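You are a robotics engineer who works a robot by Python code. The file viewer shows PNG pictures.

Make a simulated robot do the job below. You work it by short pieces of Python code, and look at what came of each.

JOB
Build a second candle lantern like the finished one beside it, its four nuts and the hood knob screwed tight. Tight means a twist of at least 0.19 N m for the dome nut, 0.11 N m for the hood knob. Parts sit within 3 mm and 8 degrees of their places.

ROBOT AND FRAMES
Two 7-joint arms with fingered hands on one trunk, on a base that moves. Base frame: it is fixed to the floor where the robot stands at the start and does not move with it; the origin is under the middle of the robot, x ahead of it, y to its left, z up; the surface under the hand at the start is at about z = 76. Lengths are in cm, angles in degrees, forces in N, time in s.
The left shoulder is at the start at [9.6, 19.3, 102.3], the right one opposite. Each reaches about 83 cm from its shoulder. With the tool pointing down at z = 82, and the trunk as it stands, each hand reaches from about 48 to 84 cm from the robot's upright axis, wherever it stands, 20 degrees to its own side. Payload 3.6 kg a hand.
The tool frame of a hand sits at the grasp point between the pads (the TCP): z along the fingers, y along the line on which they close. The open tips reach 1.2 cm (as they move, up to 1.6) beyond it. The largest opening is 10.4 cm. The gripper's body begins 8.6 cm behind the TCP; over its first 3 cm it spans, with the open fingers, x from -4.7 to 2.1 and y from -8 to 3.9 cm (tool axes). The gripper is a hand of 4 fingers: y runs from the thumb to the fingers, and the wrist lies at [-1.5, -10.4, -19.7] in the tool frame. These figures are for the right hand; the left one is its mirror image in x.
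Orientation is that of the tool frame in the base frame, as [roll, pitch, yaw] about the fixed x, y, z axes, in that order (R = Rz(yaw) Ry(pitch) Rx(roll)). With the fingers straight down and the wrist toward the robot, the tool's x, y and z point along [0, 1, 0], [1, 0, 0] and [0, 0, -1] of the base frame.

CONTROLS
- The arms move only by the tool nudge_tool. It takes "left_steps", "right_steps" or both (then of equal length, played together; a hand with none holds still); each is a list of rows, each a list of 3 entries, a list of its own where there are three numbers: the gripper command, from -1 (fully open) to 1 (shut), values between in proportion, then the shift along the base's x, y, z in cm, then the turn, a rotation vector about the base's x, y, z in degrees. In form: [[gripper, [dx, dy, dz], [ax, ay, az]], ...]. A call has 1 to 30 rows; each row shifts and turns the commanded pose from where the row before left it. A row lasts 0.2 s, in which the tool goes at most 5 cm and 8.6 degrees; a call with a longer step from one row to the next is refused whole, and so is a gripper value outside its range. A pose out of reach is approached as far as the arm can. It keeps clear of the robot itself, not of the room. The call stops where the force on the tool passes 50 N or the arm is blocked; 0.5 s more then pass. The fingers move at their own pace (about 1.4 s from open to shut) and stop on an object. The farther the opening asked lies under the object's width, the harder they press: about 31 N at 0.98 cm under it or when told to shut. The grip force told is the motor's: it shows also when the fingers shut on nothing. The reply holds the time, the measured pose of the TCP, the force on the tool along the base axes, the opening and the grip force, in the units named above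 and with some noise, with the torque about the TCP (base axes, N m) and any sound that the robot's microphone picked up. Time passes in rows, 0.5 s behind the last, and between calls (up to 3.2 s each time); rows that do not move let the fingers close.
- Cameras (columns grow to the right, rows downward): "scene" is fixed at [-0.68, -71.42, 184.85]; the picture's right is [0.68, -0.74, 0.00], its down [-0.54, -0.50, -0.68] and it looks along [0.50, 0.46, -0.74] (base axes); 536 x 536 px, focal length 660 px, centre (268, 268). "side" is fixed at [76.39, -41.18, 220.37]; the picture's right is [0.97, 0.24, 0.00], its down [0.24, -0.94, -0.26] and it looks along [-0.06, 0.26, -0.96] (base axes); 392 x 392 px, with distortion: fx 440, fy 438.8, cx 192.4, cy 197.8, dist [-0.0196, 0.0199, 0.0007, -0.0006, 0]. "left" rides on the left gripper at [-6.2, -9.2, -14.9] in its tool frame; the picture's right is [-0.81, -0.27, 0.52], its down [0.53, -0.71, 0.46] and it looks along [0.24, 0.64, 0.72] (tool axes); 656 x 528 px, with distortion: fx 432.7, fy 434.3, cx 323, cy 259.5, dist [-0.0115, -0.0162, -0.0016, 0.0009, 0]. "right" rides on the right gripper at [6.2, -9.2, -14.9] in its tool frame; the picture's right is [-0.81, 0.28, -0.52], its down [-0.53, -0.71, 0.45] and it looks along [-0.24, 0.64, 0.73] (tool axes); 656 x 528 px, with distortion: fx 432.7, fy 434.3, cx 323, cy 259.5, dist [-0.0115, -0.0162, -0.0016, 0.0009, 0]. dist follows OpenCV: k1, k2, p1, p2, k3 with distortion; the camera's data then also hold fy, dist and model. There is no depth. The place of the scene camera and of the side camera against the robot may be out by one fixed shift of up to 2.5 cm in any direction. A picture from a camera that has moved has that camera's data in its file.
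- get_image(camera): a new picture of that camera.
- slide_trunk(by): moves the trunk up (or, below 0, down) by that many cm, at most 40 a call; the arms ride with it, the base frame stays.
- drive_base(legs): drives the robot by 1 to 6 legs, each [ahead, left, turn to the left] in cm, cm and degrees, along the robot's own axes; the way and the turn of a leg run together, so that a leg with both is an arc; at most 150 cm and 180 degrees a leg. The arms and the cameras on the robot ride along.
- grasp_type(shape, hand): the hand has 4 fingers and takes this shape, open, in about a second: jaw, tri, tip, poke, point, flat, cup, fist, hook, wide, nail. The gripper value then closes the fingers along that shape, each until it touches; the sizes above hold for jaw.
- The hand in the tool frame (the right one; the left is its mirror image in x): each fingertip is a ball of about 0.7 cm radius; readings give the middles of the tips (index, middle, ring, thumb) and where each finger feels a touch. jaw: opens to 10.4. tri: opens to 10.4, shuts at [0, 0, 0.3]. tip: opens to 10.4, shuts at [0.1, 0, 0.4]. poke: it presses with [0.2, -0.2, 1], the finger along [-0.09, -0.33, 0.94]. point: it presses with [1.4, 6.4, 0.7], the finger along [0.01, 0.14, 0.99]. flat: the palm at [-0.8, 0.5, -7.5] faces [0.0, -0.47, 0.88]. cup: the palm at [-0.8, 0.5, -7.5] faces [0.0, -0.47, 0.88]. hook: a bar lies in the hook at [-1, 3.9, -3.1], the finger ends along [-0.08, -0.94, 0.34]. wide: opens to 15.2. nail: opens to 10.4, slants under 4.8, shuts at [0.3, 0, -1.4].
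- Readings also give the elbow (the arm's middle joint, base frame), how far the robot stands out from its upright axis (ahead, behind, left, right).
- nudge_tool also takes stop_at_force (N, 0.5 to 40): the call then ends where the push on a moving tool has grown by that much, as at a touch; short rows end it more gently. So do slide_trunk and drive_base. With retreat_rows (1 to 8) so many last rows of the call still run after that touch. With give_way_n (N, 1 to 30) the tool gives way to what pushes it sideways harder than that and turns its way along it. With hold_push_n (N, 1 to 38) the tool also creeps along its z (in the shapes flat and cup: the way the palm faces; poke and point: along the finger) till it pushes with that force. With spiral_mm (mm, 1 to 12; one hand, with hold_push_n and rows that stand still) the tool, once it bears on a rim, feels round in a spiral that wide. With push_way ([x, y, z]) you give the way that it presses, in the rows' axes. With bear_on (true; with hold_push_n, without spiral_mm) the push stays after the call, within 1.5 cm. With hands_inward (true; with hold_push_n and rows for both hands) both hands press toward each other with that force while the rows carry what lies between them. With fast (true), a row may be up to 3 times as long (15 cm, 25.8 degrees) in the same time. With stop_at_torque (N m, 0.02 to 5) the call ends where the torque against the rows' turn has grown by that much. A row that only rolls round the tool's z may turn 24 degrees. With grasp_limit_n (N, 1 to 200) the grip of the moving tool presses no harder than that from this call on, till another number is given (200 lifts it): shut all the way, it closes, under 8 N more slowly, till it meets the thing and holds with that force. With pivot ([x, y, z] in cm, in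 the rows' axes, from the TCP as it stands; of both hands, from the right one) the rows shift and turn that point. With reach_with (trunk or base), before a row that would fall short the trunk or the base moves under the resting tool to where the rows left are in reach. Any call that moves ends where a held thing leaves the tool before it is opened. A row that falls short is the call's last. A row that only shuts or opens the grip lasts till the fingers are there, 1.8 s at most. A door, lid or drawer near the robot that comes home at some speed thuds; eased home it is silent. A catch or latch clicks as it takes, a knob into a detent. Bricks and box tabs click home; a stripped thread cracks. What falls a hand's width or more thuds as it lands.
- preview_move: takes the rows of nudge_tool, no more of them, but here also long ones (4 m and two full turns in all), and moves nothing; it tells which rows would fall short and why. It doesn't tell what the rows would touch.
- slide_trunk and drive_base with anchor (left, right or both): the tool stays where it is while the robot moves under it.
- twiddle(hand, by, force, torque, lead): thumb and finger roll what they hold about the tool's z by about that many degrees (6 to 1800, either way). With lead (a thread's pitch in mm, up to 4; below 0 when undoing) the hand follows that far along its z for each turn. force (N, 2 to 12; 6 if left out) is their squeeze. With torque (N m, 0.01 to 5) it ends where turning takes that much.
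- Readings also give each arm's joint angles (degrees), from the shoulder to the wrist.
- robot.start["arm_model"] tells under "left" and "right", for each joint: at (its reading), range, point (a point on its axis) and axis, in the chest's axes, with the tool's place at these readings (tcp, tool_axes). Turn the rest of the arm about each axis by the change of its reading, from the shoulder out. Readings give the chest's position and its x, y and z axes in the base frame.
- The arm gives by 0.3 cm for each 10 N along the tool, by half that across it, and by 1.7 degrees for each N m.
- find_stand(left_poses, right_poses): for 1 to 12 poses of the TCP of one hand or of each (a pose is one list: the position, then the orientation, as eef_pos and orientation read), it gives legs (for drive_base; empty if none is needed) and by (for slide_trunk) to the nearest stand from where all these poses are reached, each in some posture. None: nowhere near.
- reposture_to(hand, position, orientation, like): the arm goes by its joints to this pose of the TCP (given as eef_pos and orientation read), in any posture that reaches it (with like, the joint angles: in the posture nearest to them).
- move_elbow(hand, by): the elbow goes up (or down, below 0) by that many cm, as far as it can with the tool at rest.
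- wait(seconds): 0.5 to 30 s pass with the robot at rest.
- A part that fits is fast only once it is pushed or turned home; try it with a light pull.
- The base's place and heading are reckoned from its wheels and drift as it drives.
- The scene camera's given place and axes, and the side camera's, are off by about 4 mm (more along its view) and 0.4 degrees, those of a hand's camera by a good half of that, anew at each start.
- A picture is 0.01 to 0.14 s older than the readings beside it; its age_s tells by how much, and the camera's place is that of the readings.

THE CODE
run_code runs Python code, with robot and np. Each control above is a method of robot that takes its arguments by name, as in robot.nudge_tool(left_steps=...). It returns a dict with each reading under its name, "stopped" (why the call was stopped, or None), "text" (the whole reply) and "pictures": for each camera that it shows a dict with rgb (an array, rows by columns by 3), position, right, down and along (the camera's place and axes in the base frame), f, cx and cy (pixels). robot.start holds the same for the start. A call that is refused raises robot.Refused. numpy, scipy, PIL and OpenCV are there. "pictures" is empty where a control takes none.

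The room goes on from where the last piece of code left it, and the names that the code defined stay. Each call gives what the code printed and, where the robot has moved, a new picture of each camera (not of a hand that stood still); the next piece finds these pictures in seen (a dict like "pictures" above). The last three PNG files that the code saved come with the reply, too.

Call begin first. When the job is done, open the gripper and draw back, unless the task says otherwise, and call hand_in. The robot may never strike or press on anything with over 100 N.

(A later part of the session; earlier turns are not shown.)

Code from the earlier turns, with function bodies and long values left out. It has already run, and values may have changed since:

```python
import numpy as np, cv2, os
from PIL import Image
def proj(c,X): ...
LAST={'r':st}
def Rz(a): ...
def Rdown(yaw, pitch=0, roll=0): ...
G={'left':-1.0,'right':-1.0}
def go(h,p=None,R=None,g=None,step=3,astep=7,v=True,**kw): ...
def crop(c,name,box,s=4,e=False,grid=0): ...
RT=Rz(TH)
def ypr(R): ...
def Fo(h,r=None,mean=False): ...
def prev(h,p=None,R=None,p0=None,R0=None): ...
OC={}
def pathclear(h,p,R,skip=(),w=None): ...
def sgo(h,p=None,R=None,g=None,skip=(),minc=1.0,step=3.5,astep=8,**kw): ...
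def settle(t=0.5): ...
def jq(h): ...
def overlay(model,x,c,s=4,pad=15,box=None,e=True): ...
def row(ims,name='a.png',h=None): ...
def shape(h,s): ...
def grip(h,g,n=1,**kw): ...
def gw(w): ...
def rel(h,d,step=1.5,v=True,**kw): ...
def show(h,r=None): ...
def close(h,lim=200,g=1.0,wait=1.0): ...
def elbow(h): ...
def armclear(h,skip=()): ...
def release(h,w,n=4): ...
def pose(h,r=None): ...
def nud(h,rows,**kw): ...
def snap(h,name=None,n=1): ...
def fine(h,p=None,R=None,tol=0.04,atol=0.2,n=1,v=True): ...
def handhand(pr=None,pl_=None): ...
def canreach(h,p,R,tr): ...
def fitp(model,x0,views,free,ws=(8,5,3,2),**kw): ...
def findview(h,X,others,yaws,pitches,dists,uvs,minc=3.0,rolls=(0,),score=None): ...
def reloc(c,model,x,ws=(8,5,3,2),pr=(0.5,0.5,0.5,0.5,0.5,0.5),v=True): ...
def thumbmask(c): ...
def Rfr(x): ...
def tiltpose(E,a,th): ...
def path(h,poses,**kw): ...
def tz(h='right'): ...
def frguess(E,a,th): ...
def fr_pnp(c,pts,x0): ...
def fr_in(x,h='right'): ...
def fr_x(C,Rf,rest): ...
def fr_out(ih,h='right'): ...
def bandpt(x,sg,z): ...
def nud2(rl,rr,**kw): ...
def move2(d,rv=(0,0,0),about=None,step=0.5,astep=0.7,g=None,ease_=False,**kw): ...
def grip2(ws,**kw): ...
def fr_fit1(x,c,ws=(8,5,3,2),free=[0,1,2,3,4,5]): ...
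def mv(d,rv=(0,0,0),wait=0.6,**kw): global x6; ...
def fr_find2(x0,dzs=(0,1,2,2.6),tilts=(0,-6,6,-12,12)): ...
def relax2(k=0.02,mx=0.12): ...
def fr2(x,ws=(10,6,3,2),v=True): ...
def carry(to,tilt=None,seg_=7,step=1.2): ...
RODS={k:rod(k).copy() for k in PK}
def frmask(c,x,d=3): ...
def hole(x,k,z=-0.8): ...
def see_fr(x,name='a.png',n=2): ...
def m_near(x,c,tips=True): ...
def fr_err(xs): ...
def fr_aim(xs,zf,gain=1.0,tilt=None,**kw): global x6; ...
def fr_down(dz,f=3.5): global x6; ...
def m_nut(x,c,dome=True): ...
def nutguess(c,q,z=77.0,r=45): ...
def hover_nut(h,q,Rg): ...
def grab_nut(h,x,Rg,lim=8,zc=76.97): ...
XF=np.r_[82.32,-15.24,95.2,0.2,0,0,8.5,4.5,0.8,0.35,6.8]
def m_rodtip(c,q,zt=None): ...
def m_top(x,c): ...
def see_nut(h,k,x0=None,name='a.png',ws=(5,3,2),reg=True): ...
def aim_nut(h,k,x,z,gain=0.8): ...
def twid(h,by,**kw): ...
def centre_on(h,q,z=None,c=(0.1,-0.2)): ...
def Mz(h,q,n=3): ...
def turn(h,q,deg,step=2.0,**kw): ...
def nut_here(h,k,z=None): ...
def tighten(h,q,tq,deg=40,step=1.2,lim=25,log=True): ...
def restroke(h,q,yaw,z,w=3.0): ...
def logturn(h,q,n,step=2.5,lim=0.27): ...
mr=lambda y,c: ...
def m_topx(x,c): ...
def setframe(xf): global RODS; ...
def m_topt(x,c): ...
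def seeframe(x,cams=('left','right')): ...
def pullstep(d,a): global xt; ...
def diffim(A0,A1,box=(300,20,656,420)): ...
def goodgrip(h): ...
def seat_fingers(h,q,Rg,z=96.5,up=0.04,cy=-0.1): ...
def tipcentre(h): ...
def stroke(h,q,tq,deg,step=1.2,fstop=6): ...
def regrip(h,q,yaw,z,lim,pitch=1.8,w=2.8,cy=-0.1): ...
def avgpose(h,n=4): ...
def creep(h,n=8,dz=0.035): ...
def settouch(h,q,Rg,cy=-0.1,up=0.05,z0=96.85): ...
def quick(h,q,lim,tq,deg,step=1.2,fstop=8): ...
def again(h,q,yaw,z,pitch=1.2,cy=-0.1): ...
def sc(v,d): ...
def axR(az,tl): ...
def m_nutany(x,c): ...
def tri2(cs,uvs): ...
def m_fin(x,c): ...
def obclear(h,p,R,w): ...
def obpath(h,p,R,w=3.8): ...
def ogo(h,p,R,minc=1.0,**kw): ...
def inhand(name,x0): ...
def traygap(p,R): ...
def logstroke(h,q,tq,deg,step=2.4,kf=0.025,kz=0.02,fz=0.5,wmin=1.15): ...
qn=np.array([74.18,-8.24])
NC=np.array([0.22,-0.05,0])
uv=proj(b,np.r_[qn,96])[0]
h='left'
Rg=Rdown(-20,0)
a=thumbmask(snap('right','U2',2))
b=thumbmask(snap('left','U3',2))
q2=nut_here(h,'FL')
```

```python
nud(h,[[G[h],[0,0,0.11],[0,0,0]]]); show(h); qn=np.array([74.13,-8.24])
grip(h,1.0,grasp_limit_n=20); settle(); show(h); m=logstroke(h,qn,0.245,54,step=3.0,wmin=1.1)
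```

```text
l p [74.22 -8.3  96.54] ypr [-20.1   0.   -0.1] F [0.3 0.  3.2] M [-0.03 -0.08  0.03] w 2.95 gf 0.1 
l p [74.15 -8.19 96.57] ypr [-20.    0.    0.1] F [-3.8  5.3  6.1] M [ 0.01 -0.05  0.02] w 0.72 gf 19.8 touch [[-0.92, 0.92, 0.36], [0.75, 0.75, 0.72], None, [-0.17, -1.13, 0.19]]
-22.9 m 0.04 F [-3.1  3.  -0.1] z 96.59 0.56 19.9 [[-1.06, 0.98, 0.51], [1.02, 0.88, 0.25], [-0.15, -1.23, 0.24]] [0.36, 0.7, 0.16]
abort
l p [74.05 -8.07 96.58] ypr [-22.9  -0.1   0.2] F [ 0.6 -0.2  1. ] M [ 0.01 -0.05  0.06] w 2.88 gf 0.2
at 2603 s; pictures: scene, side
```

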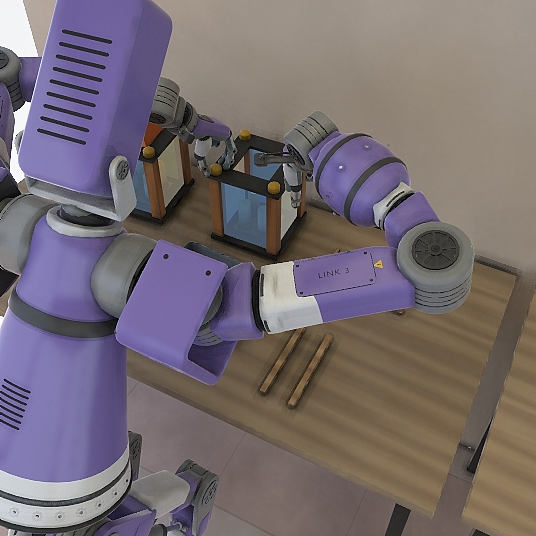

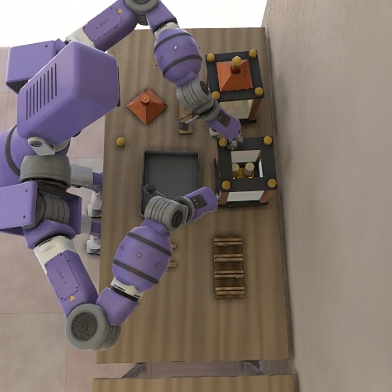

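```python
rel(h,[0,0,0.3],v=False); Rg=Rdown(-35,0); fine(h,np.r_[qn,97.0]-Rg@np.array([0,-0.1,0]),Rg,v=False); fine(h,np.r_[qn,96.66]-Rg@np.array([0,-0.1,0]),Rg)
def scv(v,d): return d+30*abs(v[2])
L=findview('right',np.r_[qn,96.2],[pose('left')],range(15,76,15),(40,55,65),(17,20,24),[(170,290),(90,200),(200,120),(70,330)],score=scv,minc=2.5)
for s_,p,R,info in L[:8]: print(round(s_,1),p.round(1),info,(p+R@OC['right']).round(1),canreach('right',p,R,13.6),pathclear('right',p,R))
```

```text
l p [74.23 -8.33 96.64] ypr [-35.  -0.   0.] F [-0.7 -0.2  0.5] M [-0.03  0.06  0.01] w 2.87 gf 0.1 
25.5 [ 69.4 -16.   97. ] (15, 65, 0, 24, (170, 290), 3.0, 5.9) [ 51.  -14.6  95. ] 1 (3.0, 'lan')
27.4 [ 81.3 -16.7 100.9] (75, 65, 0, 24, (70, 330), 2.8, 4.0) [ 70.9 -31.9  98.9] 1 (2.4, 'rFR')
27.4 [ 70.4 -18.7 100.9] (15, 65, 0, 24, (70, 330), 3.8, 6.3) [ 52.  -17.2  98.9] 1 (3.8, 'lan')
27.7 [ 69.6 -16.   98.1] (15, 55, 0, 24, (170, 290), 3.2, 4.9) [ 51.2 -14.5  99.2] 1 (3.2, 'lan')
32.5 [ 71.3 -18.4 101.9] (15, 55, 0, 24, (70, 330), 4.3, 5.4) [ 52.8 -17.  103. ] 1 (4.3, 'rFR')
32.5 [ 74.  -18.8 101.9] (30, 55, 0, 24, (70, 330), 2.7, 4.5) [ 55.8 -22.2 103. ] 1 (2.7, 'rFR')
32.5 [ 76.8 -18.5 101.9] (45, 55, 0, 24, (70, 330), 2.5, 3.9) [ 60.1 -26.5 103. ] 1 (2.5, 'rFR')
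32.5 [ 79.3 -17.5 101.9] (60, 55, 0, 24, (70, 330), 3.2, 3.6) [ 65.3 -29.5 103. ] 1 (2.9, 'rFR')
at 2605 s; pictures: scene, left, side
```

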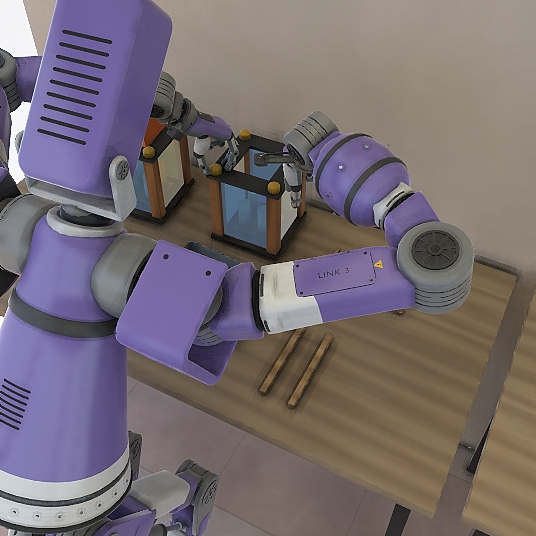

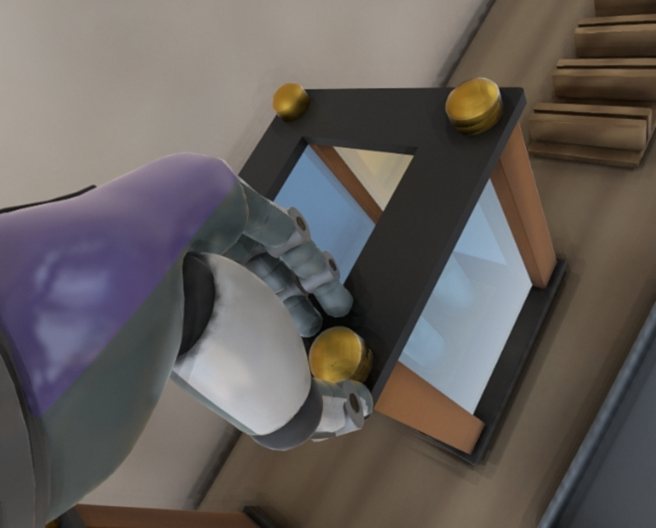

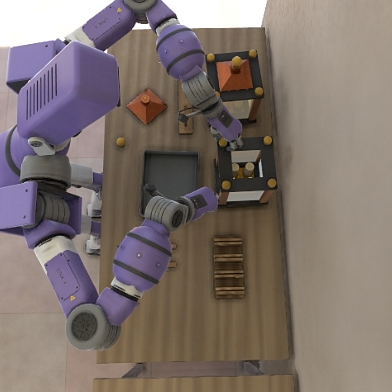

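```python
s_,p,R,info=L[5]; sgo('right',[70,-24,103],Rdown(30,25)); sgo('right',p,R); print(jq('right'),elbow('right'),armclear('right'),handhand()); settle()
ims=[]
def shot():
    c=snap('right',None,2); uv=proj(c,np.r_[qn,96.3])[0]; ims.append(crop(c,None,[uv[0]-62,uv[1]-70,uv[0]+62,uv[1]+45],4,True))
shot()
for lim in(8,13,18):
    close(h,lim); print([LAST['r']['left_fingertips'][j] for j in(0,1,3)]); shot()
Image.fromarray(np.vstack([np.hstack(ims[:2]),np.hstack(ims[2:])])).save('a.png')
```

```text
r p [ 70.   -23.97 103.03] ypr [30. 25. -0.] F [0.5 0.3 0.1] M [-0.03 -0.01  0.02] w 2.82 gf 0.1 
r p [ 73.99 -18.83 101.97] ypr [30.  54.9  0. ] F [-0.3 -0.6  0.1] M [-0.    0.02  0.  ] w 2.82 gf 0.0 
[100.7  56.4 -92.  132.3 -27.4 -47.8  99.7] [ 46.28 -58.42 108.85] (19.4, 'lan') 4.5
l p [74.26 -8.35 96.69] ypr [-35.   0.   0.] F [-0.1 -1.2  0.6] M [-0.03 -0.08  0.02] w 1.15 gf 8.2 touch [[-0.82, 0.67, 0.3], [0.44, 0.81, 1.17], None, [-0.2, -1.49, 0.04]]
[[-1.04, 0.81, 0.43], [0.91, 1.12, 0.41], [-0.28, -1.75, 0.29]]
l p [74.29 -8.31 96.67] ypr [-35.    0.1   0.1] F [-0.8  1.8  2.4] M [ 0.02 -0.06  0.01] w 0.7 gf 10.2 
[[-0.99, 0.73, 0.54], [1.01, 0.71, 0.36], [-0.15, -1.78, 0.31]]
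l p [74.28 -8.27 96.65] ypr [-35.    0.2   0.2] F [-0.8  3.8  4.5] M [-0.07 -0.31  0.06] w 0.19 gf 12.7 
[[-0.81, 0.65, 0.45], [0.99, 0.62, 0.52], [-0.03, -1.55, 0.38]]
at 2614 s; pictures: scene, right, left, side, a.png
```

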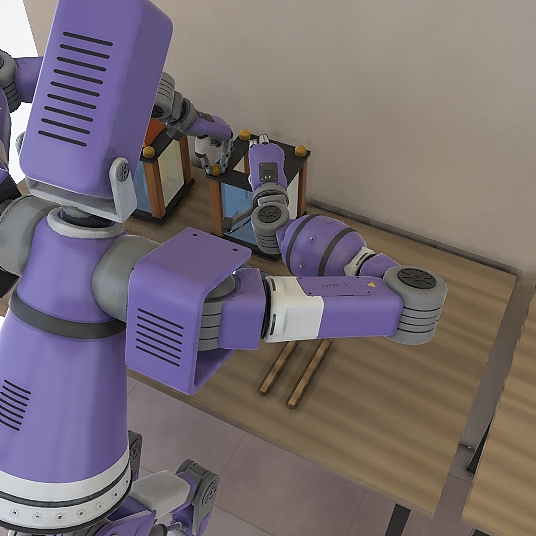

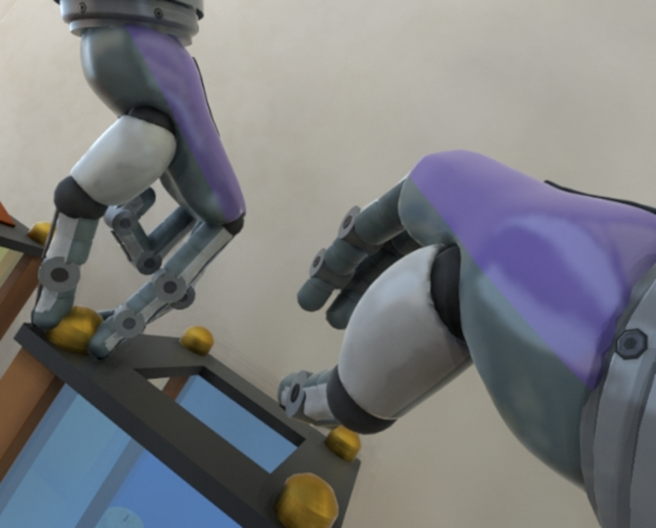

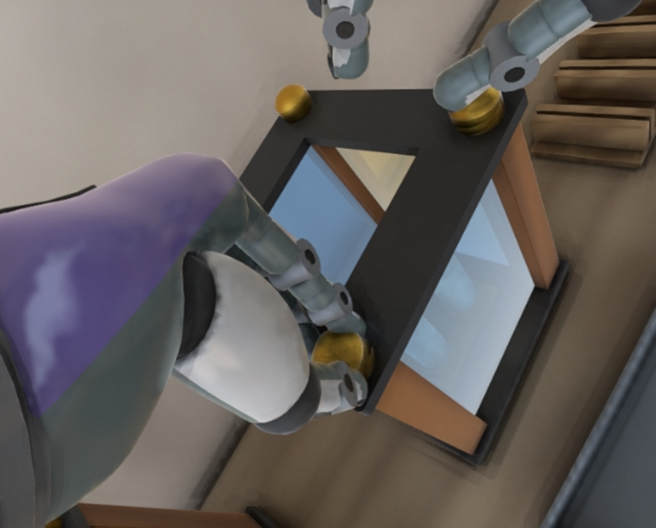

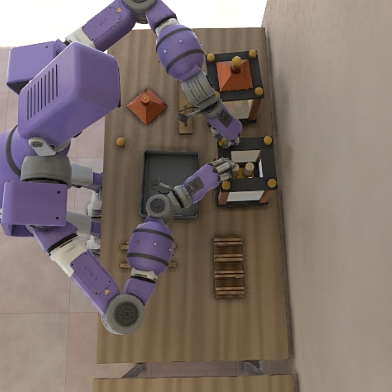

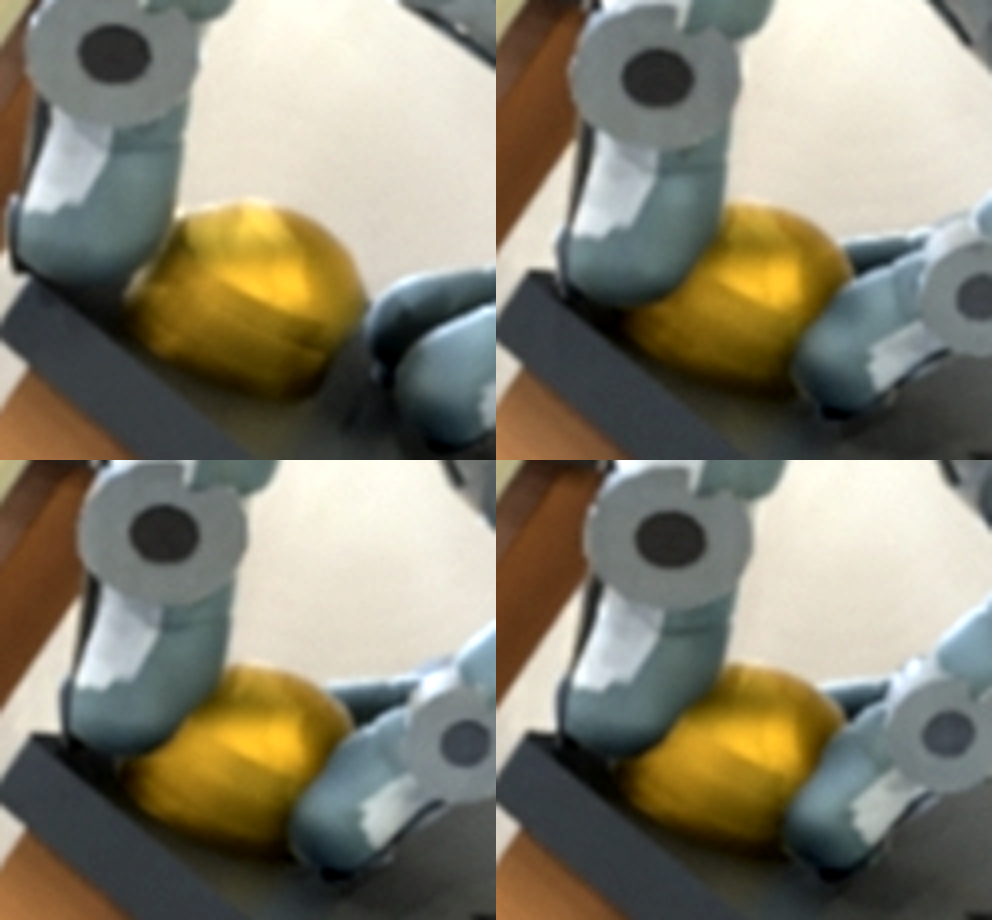

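```python
release(h,3.0); rel(h,[0,0,5],0.8,stop_at_force=5); sgo(h,[72,0,105],Rdown(-30)); settle()
c=thumbmask(snap('right','U2',4)); reloc(c,m_top,0,ws=(4,3,2),pr=(.15,.15,.15,.1,.1,.1))
ims=[]
for k_ in('FL','FR','BL','BR'):
    x=fitp(m_nut,np.r_[RODS[k_],95.2,0,0],[c],[0,1,2],ws=(5,3,2),prior=[.15,.15,1],v=False); print(k_,(x[:2]-RODS[k_]).round(2),(x[2]-95.2).round(2)); ims.append(overlay(m_nut,x,c,6,10))
row(ims,'a.png')
```

```text
l p [74.3  -8.26 96.68] ypr [-35.    0.3   0.2] F [-0.1 -0.   0.2] M [-0.01  0.   -0.02] w 3.03 gf 0.2 
l p [ 74.29  -8.28 101.65] ypr [-34.9   0.3   0.2] F [ 0.6 -1.1  0.3] M [0.04 0.02 0.02] w 3.03 gf 0.1 
l p [ 71.98  -0.01 104.99] ypr [-30.   -0.1  -0.1] F [-0.2  0.3  1. ] M [ 0.01 -0.02  0.03] w 3.03 gf 0.0 
reloc [-0.06  0.07 -0.42  0.17 -0.07  0.26] n 60 med 0.15
FL [0.12 0.08] -0.01
FR [0.05 0.04] 0.01
BL [0.02 0.21] 0.04
BR [0.05 0.02] 0.04
at 2622 s; pictures: scene, left, side, a.png
```

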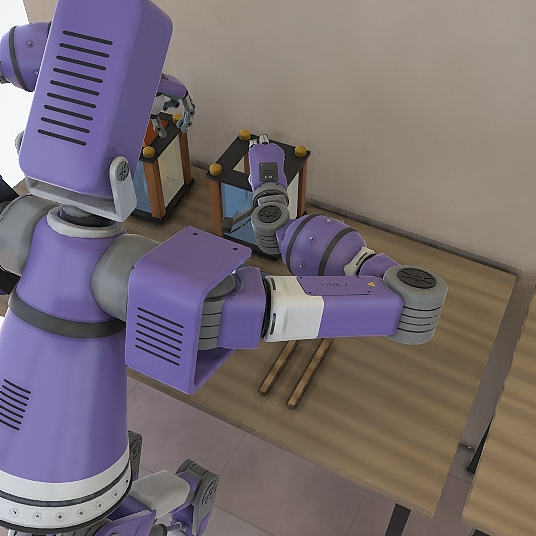

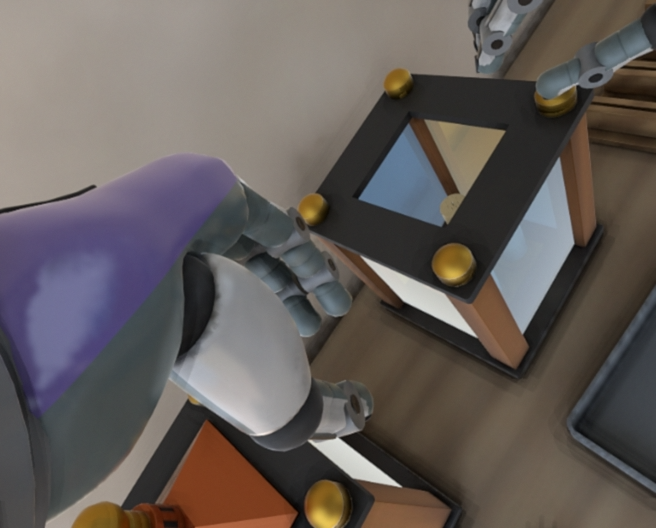

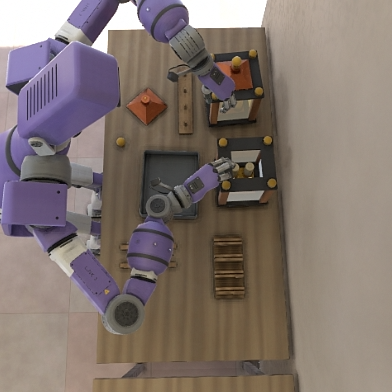

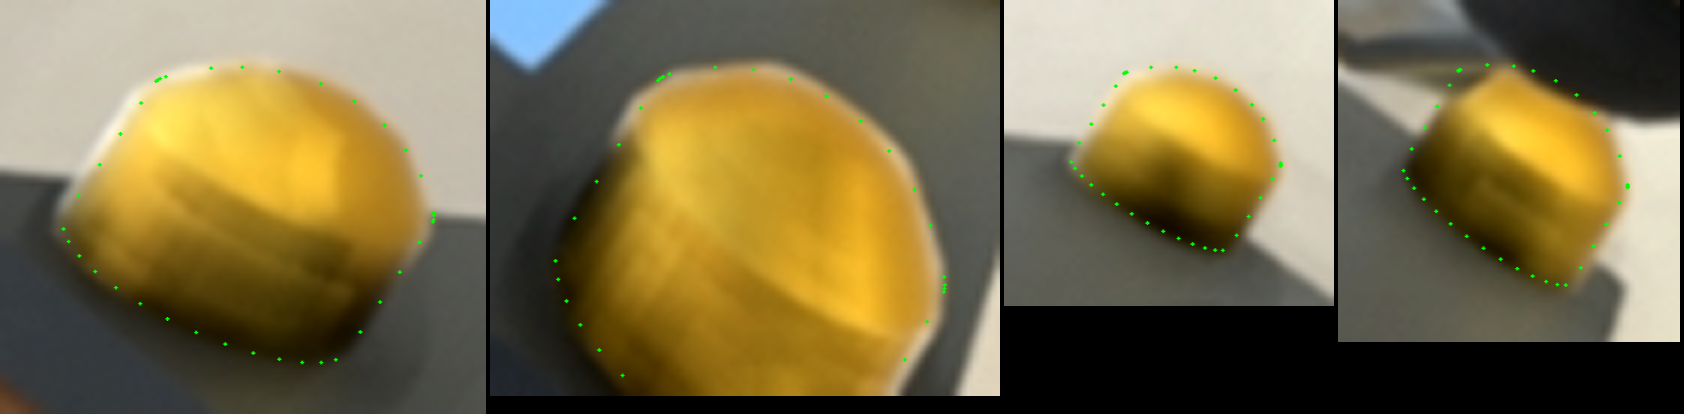

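```python
h='right'; k='FR'; Rg=Rdown(70,0)
sgo(h,[72,-23,103],Rdown(45,15)); sgo(h,np.r_[RODS[k],98.6],Rg,skip=('rFR',),step=1.5); print(jq(h),elbow(h)); settle()
qr=nut_here(h,k); print(qr); fine(h,np.r_[qr,97.2],Rg,v=False); fine(h,np.r_[qr,96.68]-Rg@np.array([0,-0.1,0]),Rg)
for lim in(8,13,18):
    close(h,lim); print([LAST['r']['right_fingertips'][j] for j in(0,1,3)])
```

```text
r p [ 72.02 -22.99 103.  ] ypr [45.  15.1 -0. ] F [0.4 0.2 0.2] M [0.05 0.03 0.02] w 2.82 gf 0.0 
r p [ 74.54 -21.8   98.6 ] ypr [70.  0. -0.] F [-0.1 -0.2 -0.7] M [-0.04 -0.02  0.  ] w 2.82 gf 0.1 
[ 136.8   41.5 -109.2   95.6  117.6  -47.   -25.8] [ 52.1  -52.64 121.83]
   nut [0.04 0.02] cam shift [0.01 0.04 0.09]
[ 74.58 -21.81]
r p [ 74.62 -21.73  96.67] ypr [70. -0. -0.] F [0.7 0.4 0.3] M [-0.   -0.01  0.  ] w 2.82 gf 0.0 
r p [ 74.62 -21.73  96.67] ypr [70. -0. -0.] F [-1.3 -2.7 -0. ] M [-0.05  0.    0.  ] w 1.65 gf 7.9 touch [[0.71, 1.04, 0.2], [-0.57, 0.86, 0.44], None, [-0.05, -1.45, 0.3]]
[[0.84, 1.38, 0.36], [-0.79, 1.32, 0.39], [0.0, -1.92, 0.27]]
r p [ 74.62 -21.73  96.67] ypr [70. -0. -0.] F [-1.5 -2.3  0.1] M [-0.03  0.02  0.01] w 1.7 gf 12.7 touch [[0.6, 0.91, 0.25], [-0.56, 0.81, 0.37], None, [-0.14, -1.4, 0.26]]
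[[0.8, 1.39, 0.46], [-0.89, 1.16, 0.35], [0.0, -1.92, 0.27]]
r p [ 74.61 -21.75  96.66] ypr [70. -0. -0.] F [-1.8 -3.3 -0.1] M [-0.04  0.02 -0.03] w 1.52 gf 18.1 touch [[0.6, 1.01, 0.14], [-0.63, 0.94, 0.44], None, [-0.11, -1.42, 0.29]]
[[0.8, 1.39, 0.46], [-0.8, 1.34, 0.44], [0.04, -1.82, 0.29]]
at 2633 s; pictures: scene, right, side
```

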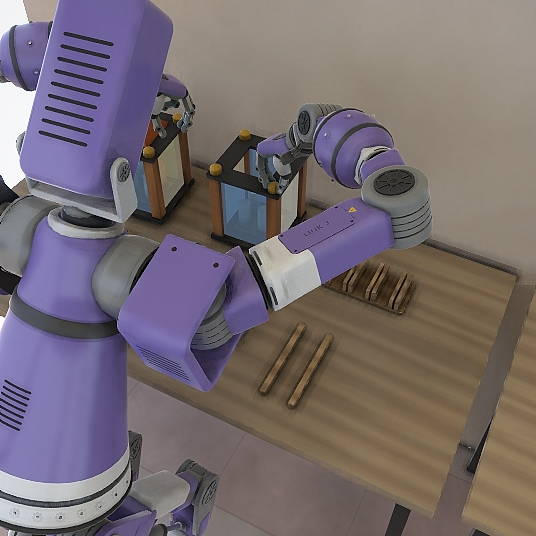

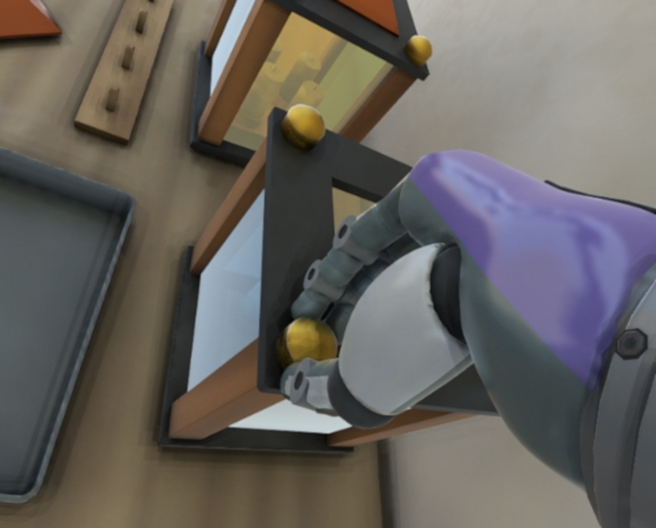

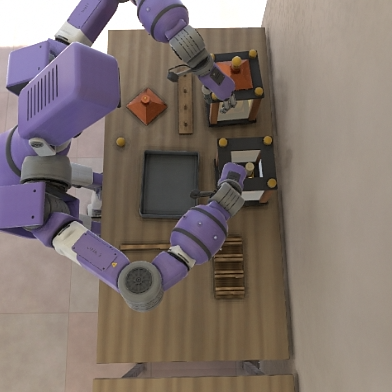

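```python
p,R=pose(h); nud(h,[[G[h],[-0.05,-0.09,0],[0,0,0]]]); close(h,23); m=logstroke(h,qr,0.245,36,step=2.0)
```

```text
r p [ 74.55 -21.82  96.67] ypr [70.  -0.  -0.1] F [-0.4 -1.7 -0.2] M [-0.03 -0.   -0.05] w 1.45 gf 22.2 touch [[0.65, 0.94, 0.17], [-0.57, 0.94, 0.45], None, [-0.14, -1.32, 0.35]]
68.0 m 0.01 F [-0.2 -1.1 -0.8] z 96.66 1.47 22.4 [[0.82, 1.36, 0.39], [-0.78, 1.25, 0.34], [0.04, -1.82, 0.29]] [0.16, 0.29, 0.21]
66.0 m 0.06 F [ 0.2 -0.8  0. ] z 96.63 1.47 23.1 [[0.82, 1.36, 0.39], [-0.81, 1.3, 0.41], [-0.16, -1.84, 0.3]] [0.24, 0.25, 0.2]
64.1 m 0.04 F [-1.3  2.8 -0.5] z 96.62 1.46 23.3 [[0.82, 1.36, 0.39], [-0.81, 1.3, 0.41], [-0.03, -1.7, 0.24]] [0.27, 0.43, 0.25]
62.2 m 0.07 F [-2.8  2.1 -0.1] z 96.59 1.25 22.6 [[0.82, 1.08, 0.26], [-0.93, 1.24, 0.36], [-0.08, -1.34, 0.23]] [0.27, 1.12, 0.11]
60.1 m -0.07 F [-0.1 -2.5  0.1] z 96.57 0.79 22.9 [[1.1, 1.16, 0.45], [-0.76, 0.96, 0.38], [0.29, -1.27, 0.2]] [0.49, 0.5, 0.11]
abort
r p [ 74.42 -21.83  96.6 ] ypr [60.1 -0.1 -0.1] F [-0.1  0.3 -0.5] M [-0.03  0.01  0.  ] w 2.88 gf 0.1
at 2641 s; pictures: scene, right, side
```

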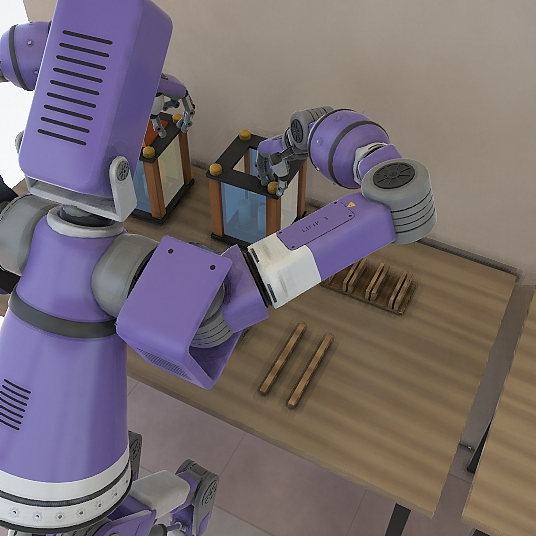

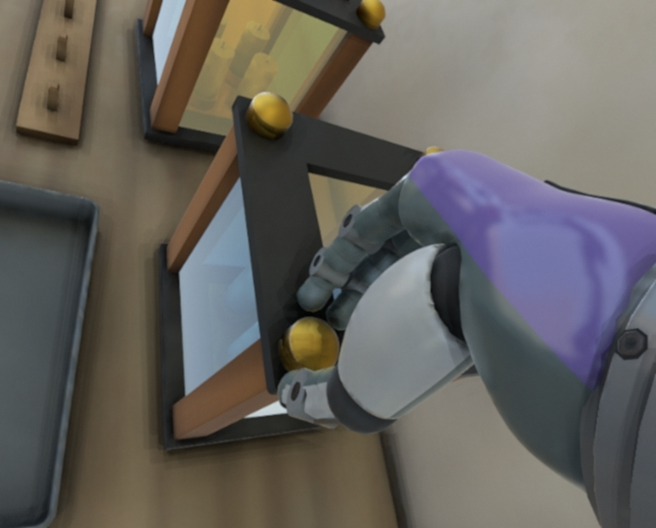

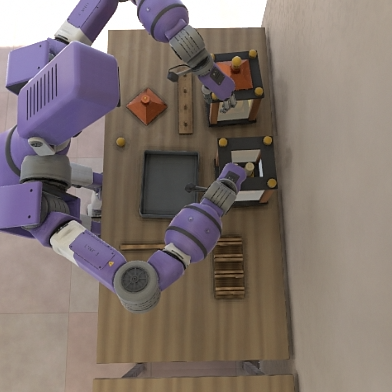

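```python
def tipcircle(h):
    T=np.array([LAST['r'][h+'_fingertips'][i][:2] for i in(0,1,3)]); A=2*(T[1:]-T[0]); b_=(T[1:]**2).sum(1)-(T[0]**2).sum(); c=np.linalg.solve(A,b_); return c,np.linalg.norm(T[0]-c)
def sweep(h,q,Rg,zs,lim=10,cy=-0.17):
    for z in zs:
        t=np.r_[q,z]-np.r_[(Rg@np.array([0,cy,0]))[:2],0]; fine(h,t+[0,0,0.35],Rg,v=False); fine(h,t,Rg,v=False); f0=Fo(h)[2]
        grip(h,1.0,grasp_limit_n=lim); r=settle(); c,rr=tipcircle(h); T=r.get(h+'_touch') or [None]*4
        print('z',z,pose(h)[0][2].round(2),'Fz0',f0.round(1),'r',rr.round(2),'c',c.round(2),'w',r[h+'_gripper_width'],'gf',r[h+'_finger_force'],'F',Fo(h,r,True).round(1),'tipz',[r[h+'_fingertips'][j][2] for j in(0,1,3)],[T[j] for j in(0,1,3)])
        nud(h,[[gw(2.9),[0,0,0],[0,0,0]]]*3)
sweep('right',qr,Rdown(55,0),[96.5,96.6,96.7,96.8,96.9,97.0,97.1])
```

```text
z 96.5 96.58 Fz0 -0.6 r 1.51 c [ 0.11 -0.36] w 1.02 gf 8.6 F [0.8 0.  1.9] tipz [0.29, 0.33, 0.28] [[0.76, 0.73, 0.42], [-0.49, 0.59, 0.95], [0.27, -1.55, 0.22]]
z 96.6 96.62 Fz0 0.4 r 1.41 c [-0.   -0.31] w 0.82 gf 8.9 F [ 1.3 -1.1  2.1] tipz [0.43, 0.44, 0.34] [[0.97, 0.66, 0.43], [-0.61, 0.49, 1.14], [-0.01, -1.6, 0.25]]
z 96.7 96.69 Fz0 -0.5 r 1.79 c [ 0.03 -0.41] w 1.45 gf 7.4 F [ 1.5 -0.1  0.1] tipz [0.37, 0.42, 0.38] [[0.56, 0.8, 0.41], [-0.52, 0.75, 0.29], [0.04, -1.51, 0.26]]
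z 96.8 96.81 Fz0 0.9 r 1.79 c [ 0.19 -0.27] w 1.68 gf 7.8 F [-1.2 -0.8  0.1] tipz [0.42, 0.29, 0.3] [[0.57, 0.9, 0.46], [-0.58, 0.74, 0.31], [0.11, -1.54, 0.22]]
z 96.9 96.87 Fz0 -0.2 r 1.67 c [ 0.12 -0.28] w 1.63 gf 10.5 F [1.7 0.1 1.2] tipz [0.43, 0.27, 0.18] [[0.66, 0.96, 0.39], [-0.55, 0.67, 0.32], [-0.06, -1.55, 0.44]]
z 97.0 97.04 Fz0 0.2 r 1.64 c [ 0.09 -0.24] w 1.67 gf 5.2 F [ 1.3 -0.3  3. ] tipz [0.45, 0.32, 0.25] [[0.65, 0.78, 0.76], [-0.58, 0.72, 0.78], [0.1, -1.36, 0.66]]
z 97.1 97.13 Fz0 0.8 r 1.64 c [ 0.07 -0.27] w 1.47 gf 5.0 F [1.5 0.6 4.3] tipz [0.39, 0.27, 0.4] [[0.66, 0.78, 0.7], [-0.5, 0.66, 1.07], [0.1, -1.48, 0.73]]
at 2673 s; pictures: scene, right, side
```

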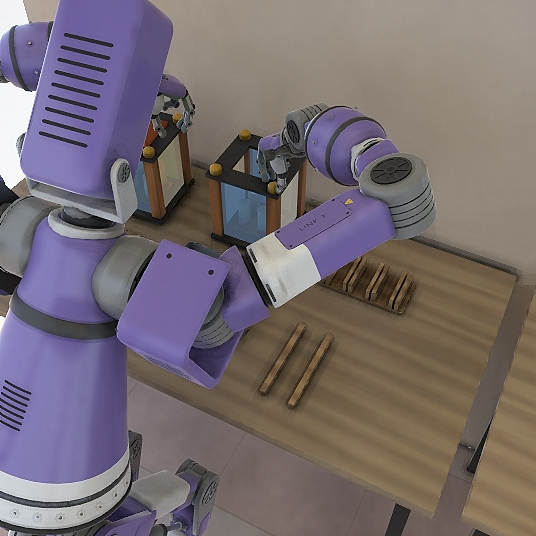

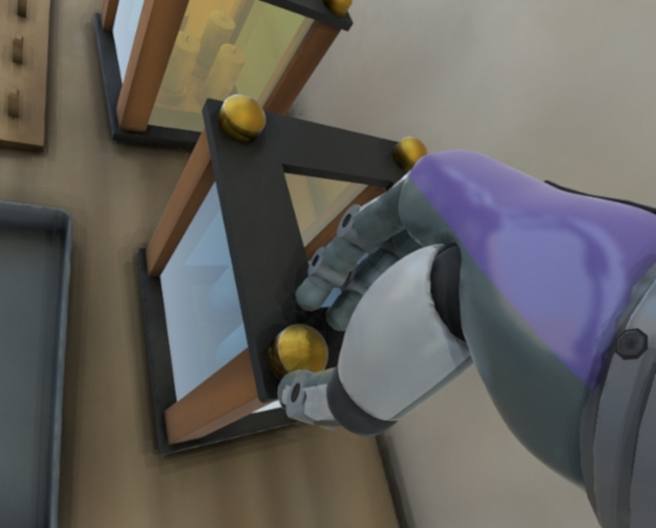

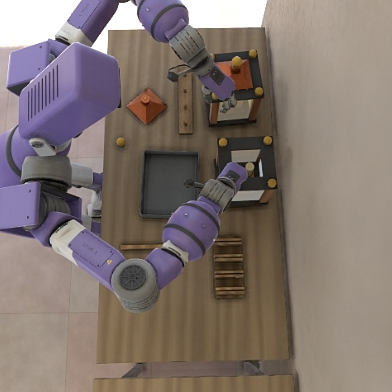

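```python
def place(h,q,Rg,z,cy=-0.2):
    t=np.r_[q,z]-np.r_[(Rg@np.array([0,cy,0]))[:2],0]; fine(h,t+[0,0,0.35],Rg,v=False); fine(h,t,Rg,v=False)
def quick(h,q,lim,tq,deg,step=1.2,fstop=9):
    grip(h,1.0,grasp_limit_n=min(lim,14)); r=grip(h,1.0,grasp_limit_n=lim); show(h); c_,rr=tipcircle(h)
    T=r.get(h+'_touch') or [None]*4
    if not all(T[i] is not None and T[i][2]<0.8 for i in(0,1,3)) or rr<1.55: print('bad grip',rr); release(h,2.9); return 0
    y0=ypr(pose(h)[1])[0]; p,R=pose(h); qq=tipcentre(h)[1]; q=0.5*(q+qq); C=np.r_[q,p[2]]; n=min(30,int(deg/step)); m0=(RT.T@np.array(r[h+'_moment']))[2]
    r=path(h,[(C+Rz(-step*i)@(p-C),Rz(-step*i)@R) for i in range(1,n+1)],stop_at_torque=float(tq-0.5*m0),stop_at_force=fstop); ms=[]
    for i in range(4):
        if i: r=settle(0.5)
        M=RT.T@np.array(r[h+'_moment']); F=Fo(h,r); d=(pose(h)[0]-np.r_[q,0])/100; ms.append(M[2]+d[0]*F[1]-d[1]*F[0])
        if np.linalg.norm(F)>7 or r[h+'_gripper_width']<1.0: break
    print('r0',rr.round(2),'c',c_.round(2),'turned',(ypr(pose(h)[1])[0]-y0).round(1),'m0',m0.round(2),'ms',np.round(ms,2),'MEAN',np.mean(ms).round(3),'r',tipcircle(h)[1].round(2)); show(h); print([t for i,t in enumerate(r[h+'_fingertips']) if i!=2])
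    release(h,2.9,3); return float(np.mean(ms))
h='right'; qr=np.array([74.56,-21.88]); rel(h,[0,0,0.3],v=False); place(h,qr,Rdown(68,0.7),96.75); m=quick(h,qr,24,0.26,34)
```

```text
r p [ 74.68 -21.69  96.69] ypr [67.9  0.6 -0. ] F [-1.3 -2.  -0.1] M [-0.04 -0.02  0.05] w 1.21 gf 23.4 touch [[0.73, 0.83, 0.24], [-0.47, 0.73, 0.88], None, [0.1, -1.52, 0.32]]
bad grip 1.6458255843965497
r p [ 74.67 -21.67  96.72] ypr [67.9  0.5 -0.1] F [0.4 0.1 0.5] M [-0.    0.03 -0.02] w 2.75 gf 0.0
at 2681 s; pictures: scene, right, side
```

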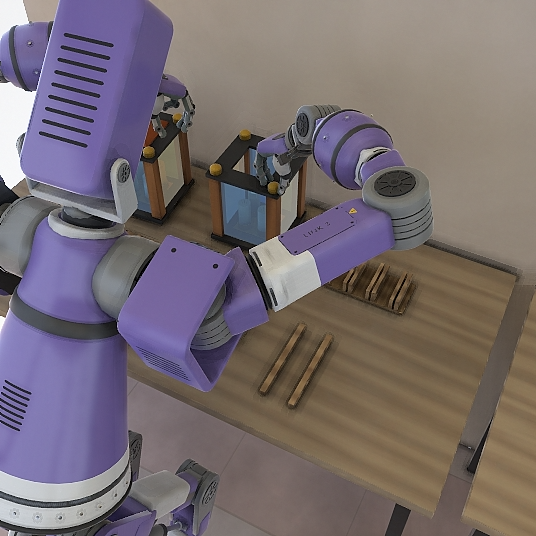

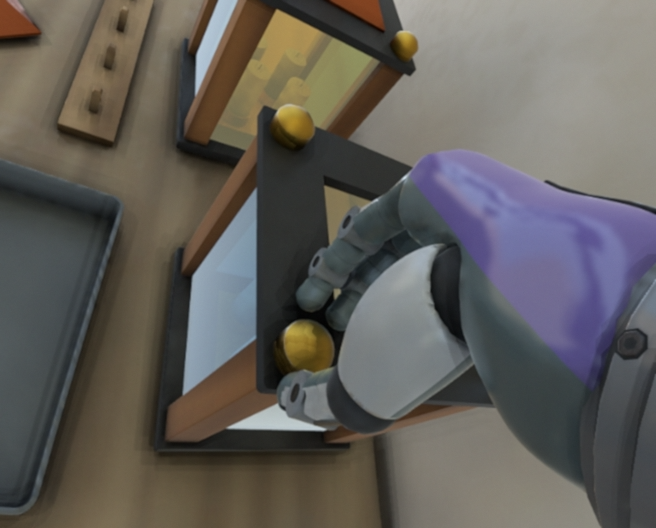

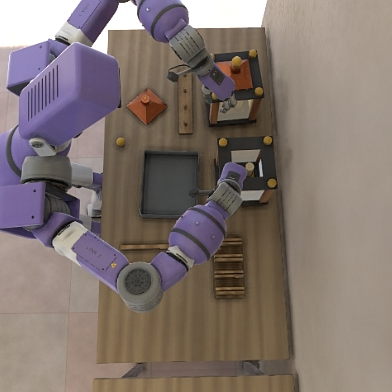

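```python
place(h,qr,Rdown(68,0.7),96.84); print(pose(h)[0]); m=quick(h,qr,23,0.26,34)
```

```text
[ 74.61 -21.67  96.85]
r p [ 74.61 -21.67  96.85] ypr [68.1  0.7  0. ] F [-0.3  0.8  0.1] M [-0.03  0.02  0.02] w 1.27 gf 17.6 touch [[0.78, 0.85, 0.37], [-0.7, 0.69, 0.42], None, [-0.03, -1.46, 0.43]]
   >> stopped in row 15 (right hand): the force on the tool changed by as much as was asked; 
r0 1.74 c [ 0.13 -0.31] turned -15.6 m0 0.02 ms [-0.01] MEAN -0.009 r 1.26
r p [ 74.94 -21.77  97.57] ypr [52.5  1.  -0.2] F [ 3.3 -3.2 11.5] M [-0.05  0.    0.01] w 0.78 gf 4.9 touch [[0.81, 0.41, 0.66], None, None, [0.01, -1.07, 0.62]]
[[0.94, 0.85, 0.42], [-0.88, 0.3, 0.14], [-0.21, -1.38, 0.23]]
r p [ 75.   -21.78  97.61] ypr [52.5  1.  -0.2] F [0.4 0.3 0.2] M [-0.02 -0.   -0.02] w 3.0 gf 0.1
at 2693 s; pictures: scene, right, side
```

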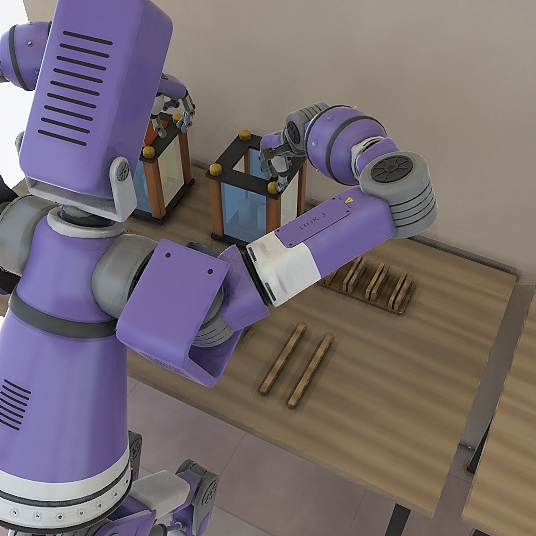

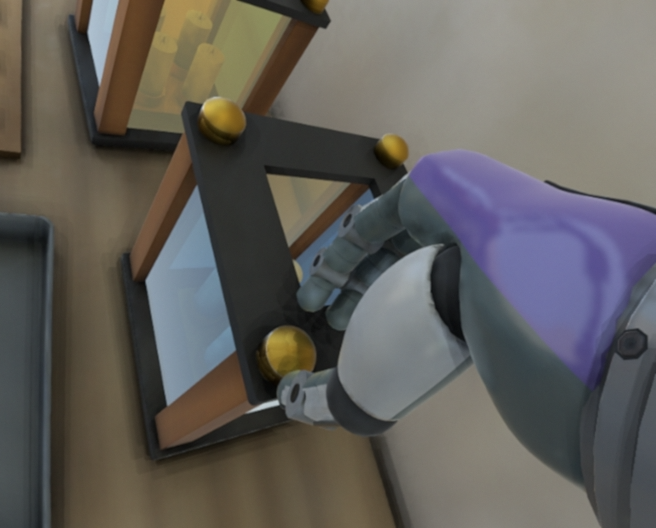

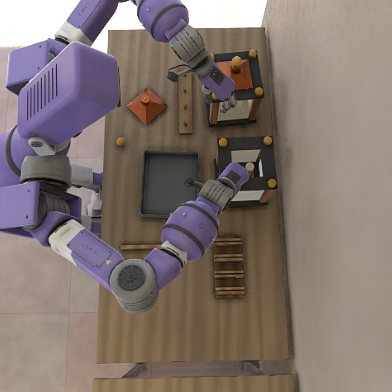

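```python
import inspect
h='right'
show('right'); show('left')
qFR=np.array([74.56,-21.88])
place(h,qFR,Rdown(52),96.76,cy=-0.1); show(h)
quick(h,qFR,21,0.25,30)
```

```text
r p [ 75.   -21.78  97.61] ypr [52.5  1.  -0.2] F [0.4 0.3 0.2] M [-0.02 -0.   -0.02] w 3.0 gf 0.1 
l p [ 71.95   0.07 105.  ] ypr [-30.1  -0.4  -0.4] F [0.2 0.1 0.1] M [0.01 0.02 0.04] w 3.03 gf 0.0 
r p [ 74.58 -21.75  96.72] ypr [51.9 -0.1  0. ] F [-0.2 -0.  -0.2] M [ 0.02  0.   -0.02] w 3.0 gf 0.1 
r p [ 74.58 -21.74  96.71] ypr [51.8 -0.2 -0. ] F [-2.3 -1.4 -0.3] M [ 0.   -0.03 -0.06] w 1.41 gf 20.7 touch [[0.57, 0.96, 0.38], [-0.43, 0.88, 0.68], None, [0.0, -1.47, 0.28]]
r0 1.68 c [-0.02 -0.22] turned -30.0 m0 -0.06 ms [0.29] MEAN 0.288 r 1.68
r p [ 74.66 -21.83  96.69] ypr [21.8 -0.2 -0.1] F [ 1.6 -7.2  0.9] M [-0.04 -0.05  0.3 ] w 1.24 gf 20.8 touch [[0.82, 0.77, 0.17], [-0.47, 0.69, 0.44], None, [0.09, -1.5, 0.19]]
[[0.86, 1.22, 0.41], [-0.8, 1.1, 0.31], [-0.06, -1.96, 0.3]]
r p [ 74.66 -21.82  96.66] ypr [21.8 -0.2 -0.1] F [-0.2 -0.3 -0.1] M [-0.02  0.01  0.01] w 3.15 gf 0.0
at 2709 s; pictures: scene, right, side
```

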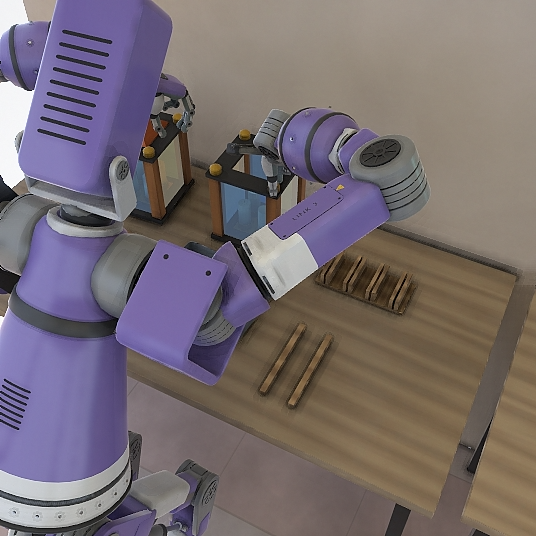

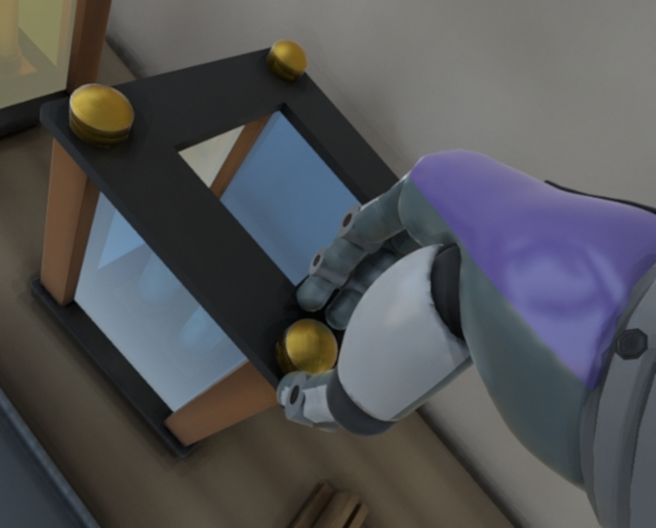

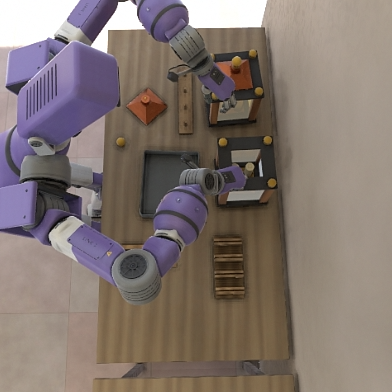

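```python
print(jq('left'),jq('right'),elbow('left'),elbow('right'))
print(prev('left',[66,10,108],Rdown(-20)))
```

```text
[ 141.7   56.9 -100.   114.4   87.3  -60.5   30.8] [ 145.5   37.1 -121.5  111.8   69.7  -47.    64. ] [ 45.6   29.01 122.36] [ 52.15 -50.87 125.7 ]
every row is in reach
left fingertips at the last pose, as now bent (base frame): [[63.0, 26.2, 107.6], [63.1, 28.0, 107.7], [60.4, 29.8, 113.6], [58.6, 27.4, 107.7]]
at 2709 s; pictures: scene, side
```

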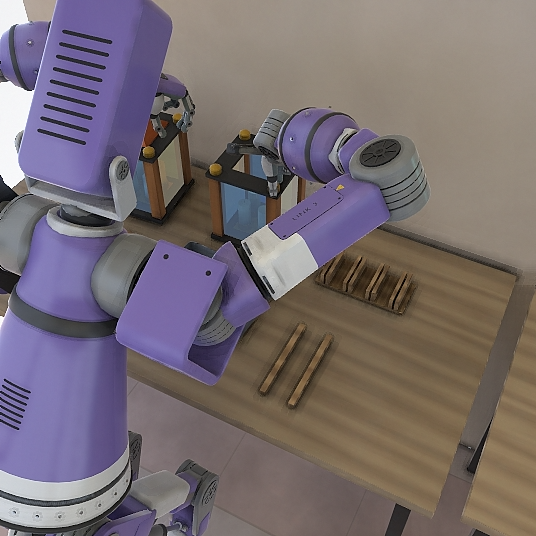

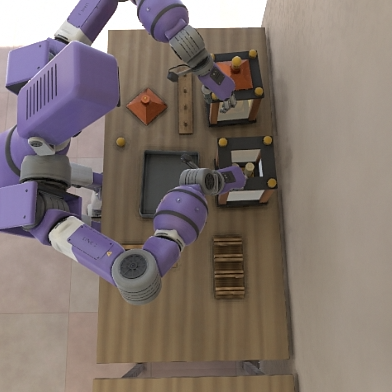

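```python
sgo('left',[65,12,108],Rdown(-25)); print(armclear('left'),jq('left'))
h='right'; rel(h,[0,0,2.5])
qFL=np.array([74.15,-8.24])
Rg=Rdown(52); t=np.r_[qFL,99.2]-np.r_[(Rg@np.array([0,-0.2,0]))[:2],0]
print(handhand(pr=(t,Rg)),prev(h,t,Rg)[:200])
sgo(h,t,Rg,minc=0.3,step=2.5); print(armclear(h),jq(h))
```

```text
l p [ 64.98  11.99 108.03] ypr [-25.   0.   0.] F [-0.4 -0.2  0.7] M [-0.    0.03  0.  ] w 3.03 gf 0.0 
(27.4, 'finknob') [146.1  81.3 -93.8 123.4  94.2 -71.3  19.6]
r p [ 74.6  -21.8   99.14] ypr [21.8 -0.2 -0.1] F [0.3 0.7 0.3] M [-0.04 -0.05  0.03] w 3.18 gf 0.1 
14.4 every row is in reach
right fingertips at the last pose, as now bent (base frame): [[73.6, 14.5, 98.9], [75.2, 13.9, 98.9], [75.7, 10.5, 104.9], [72.8, 10.0, 99.0]]
r p [74.23 -8.06 99.2 ] ypr [52.  0.  0.] F [-0.3 -0.8 -0.8] M [ 0.   -0.02 -0.01] w 3.18 gf 0.0 
(20.4, 'lan') [ 140.4   20.7 -111.3   95.6   93.5  -40.6   25.4]
at 2714 s; pictures: scene, right, left, side
```

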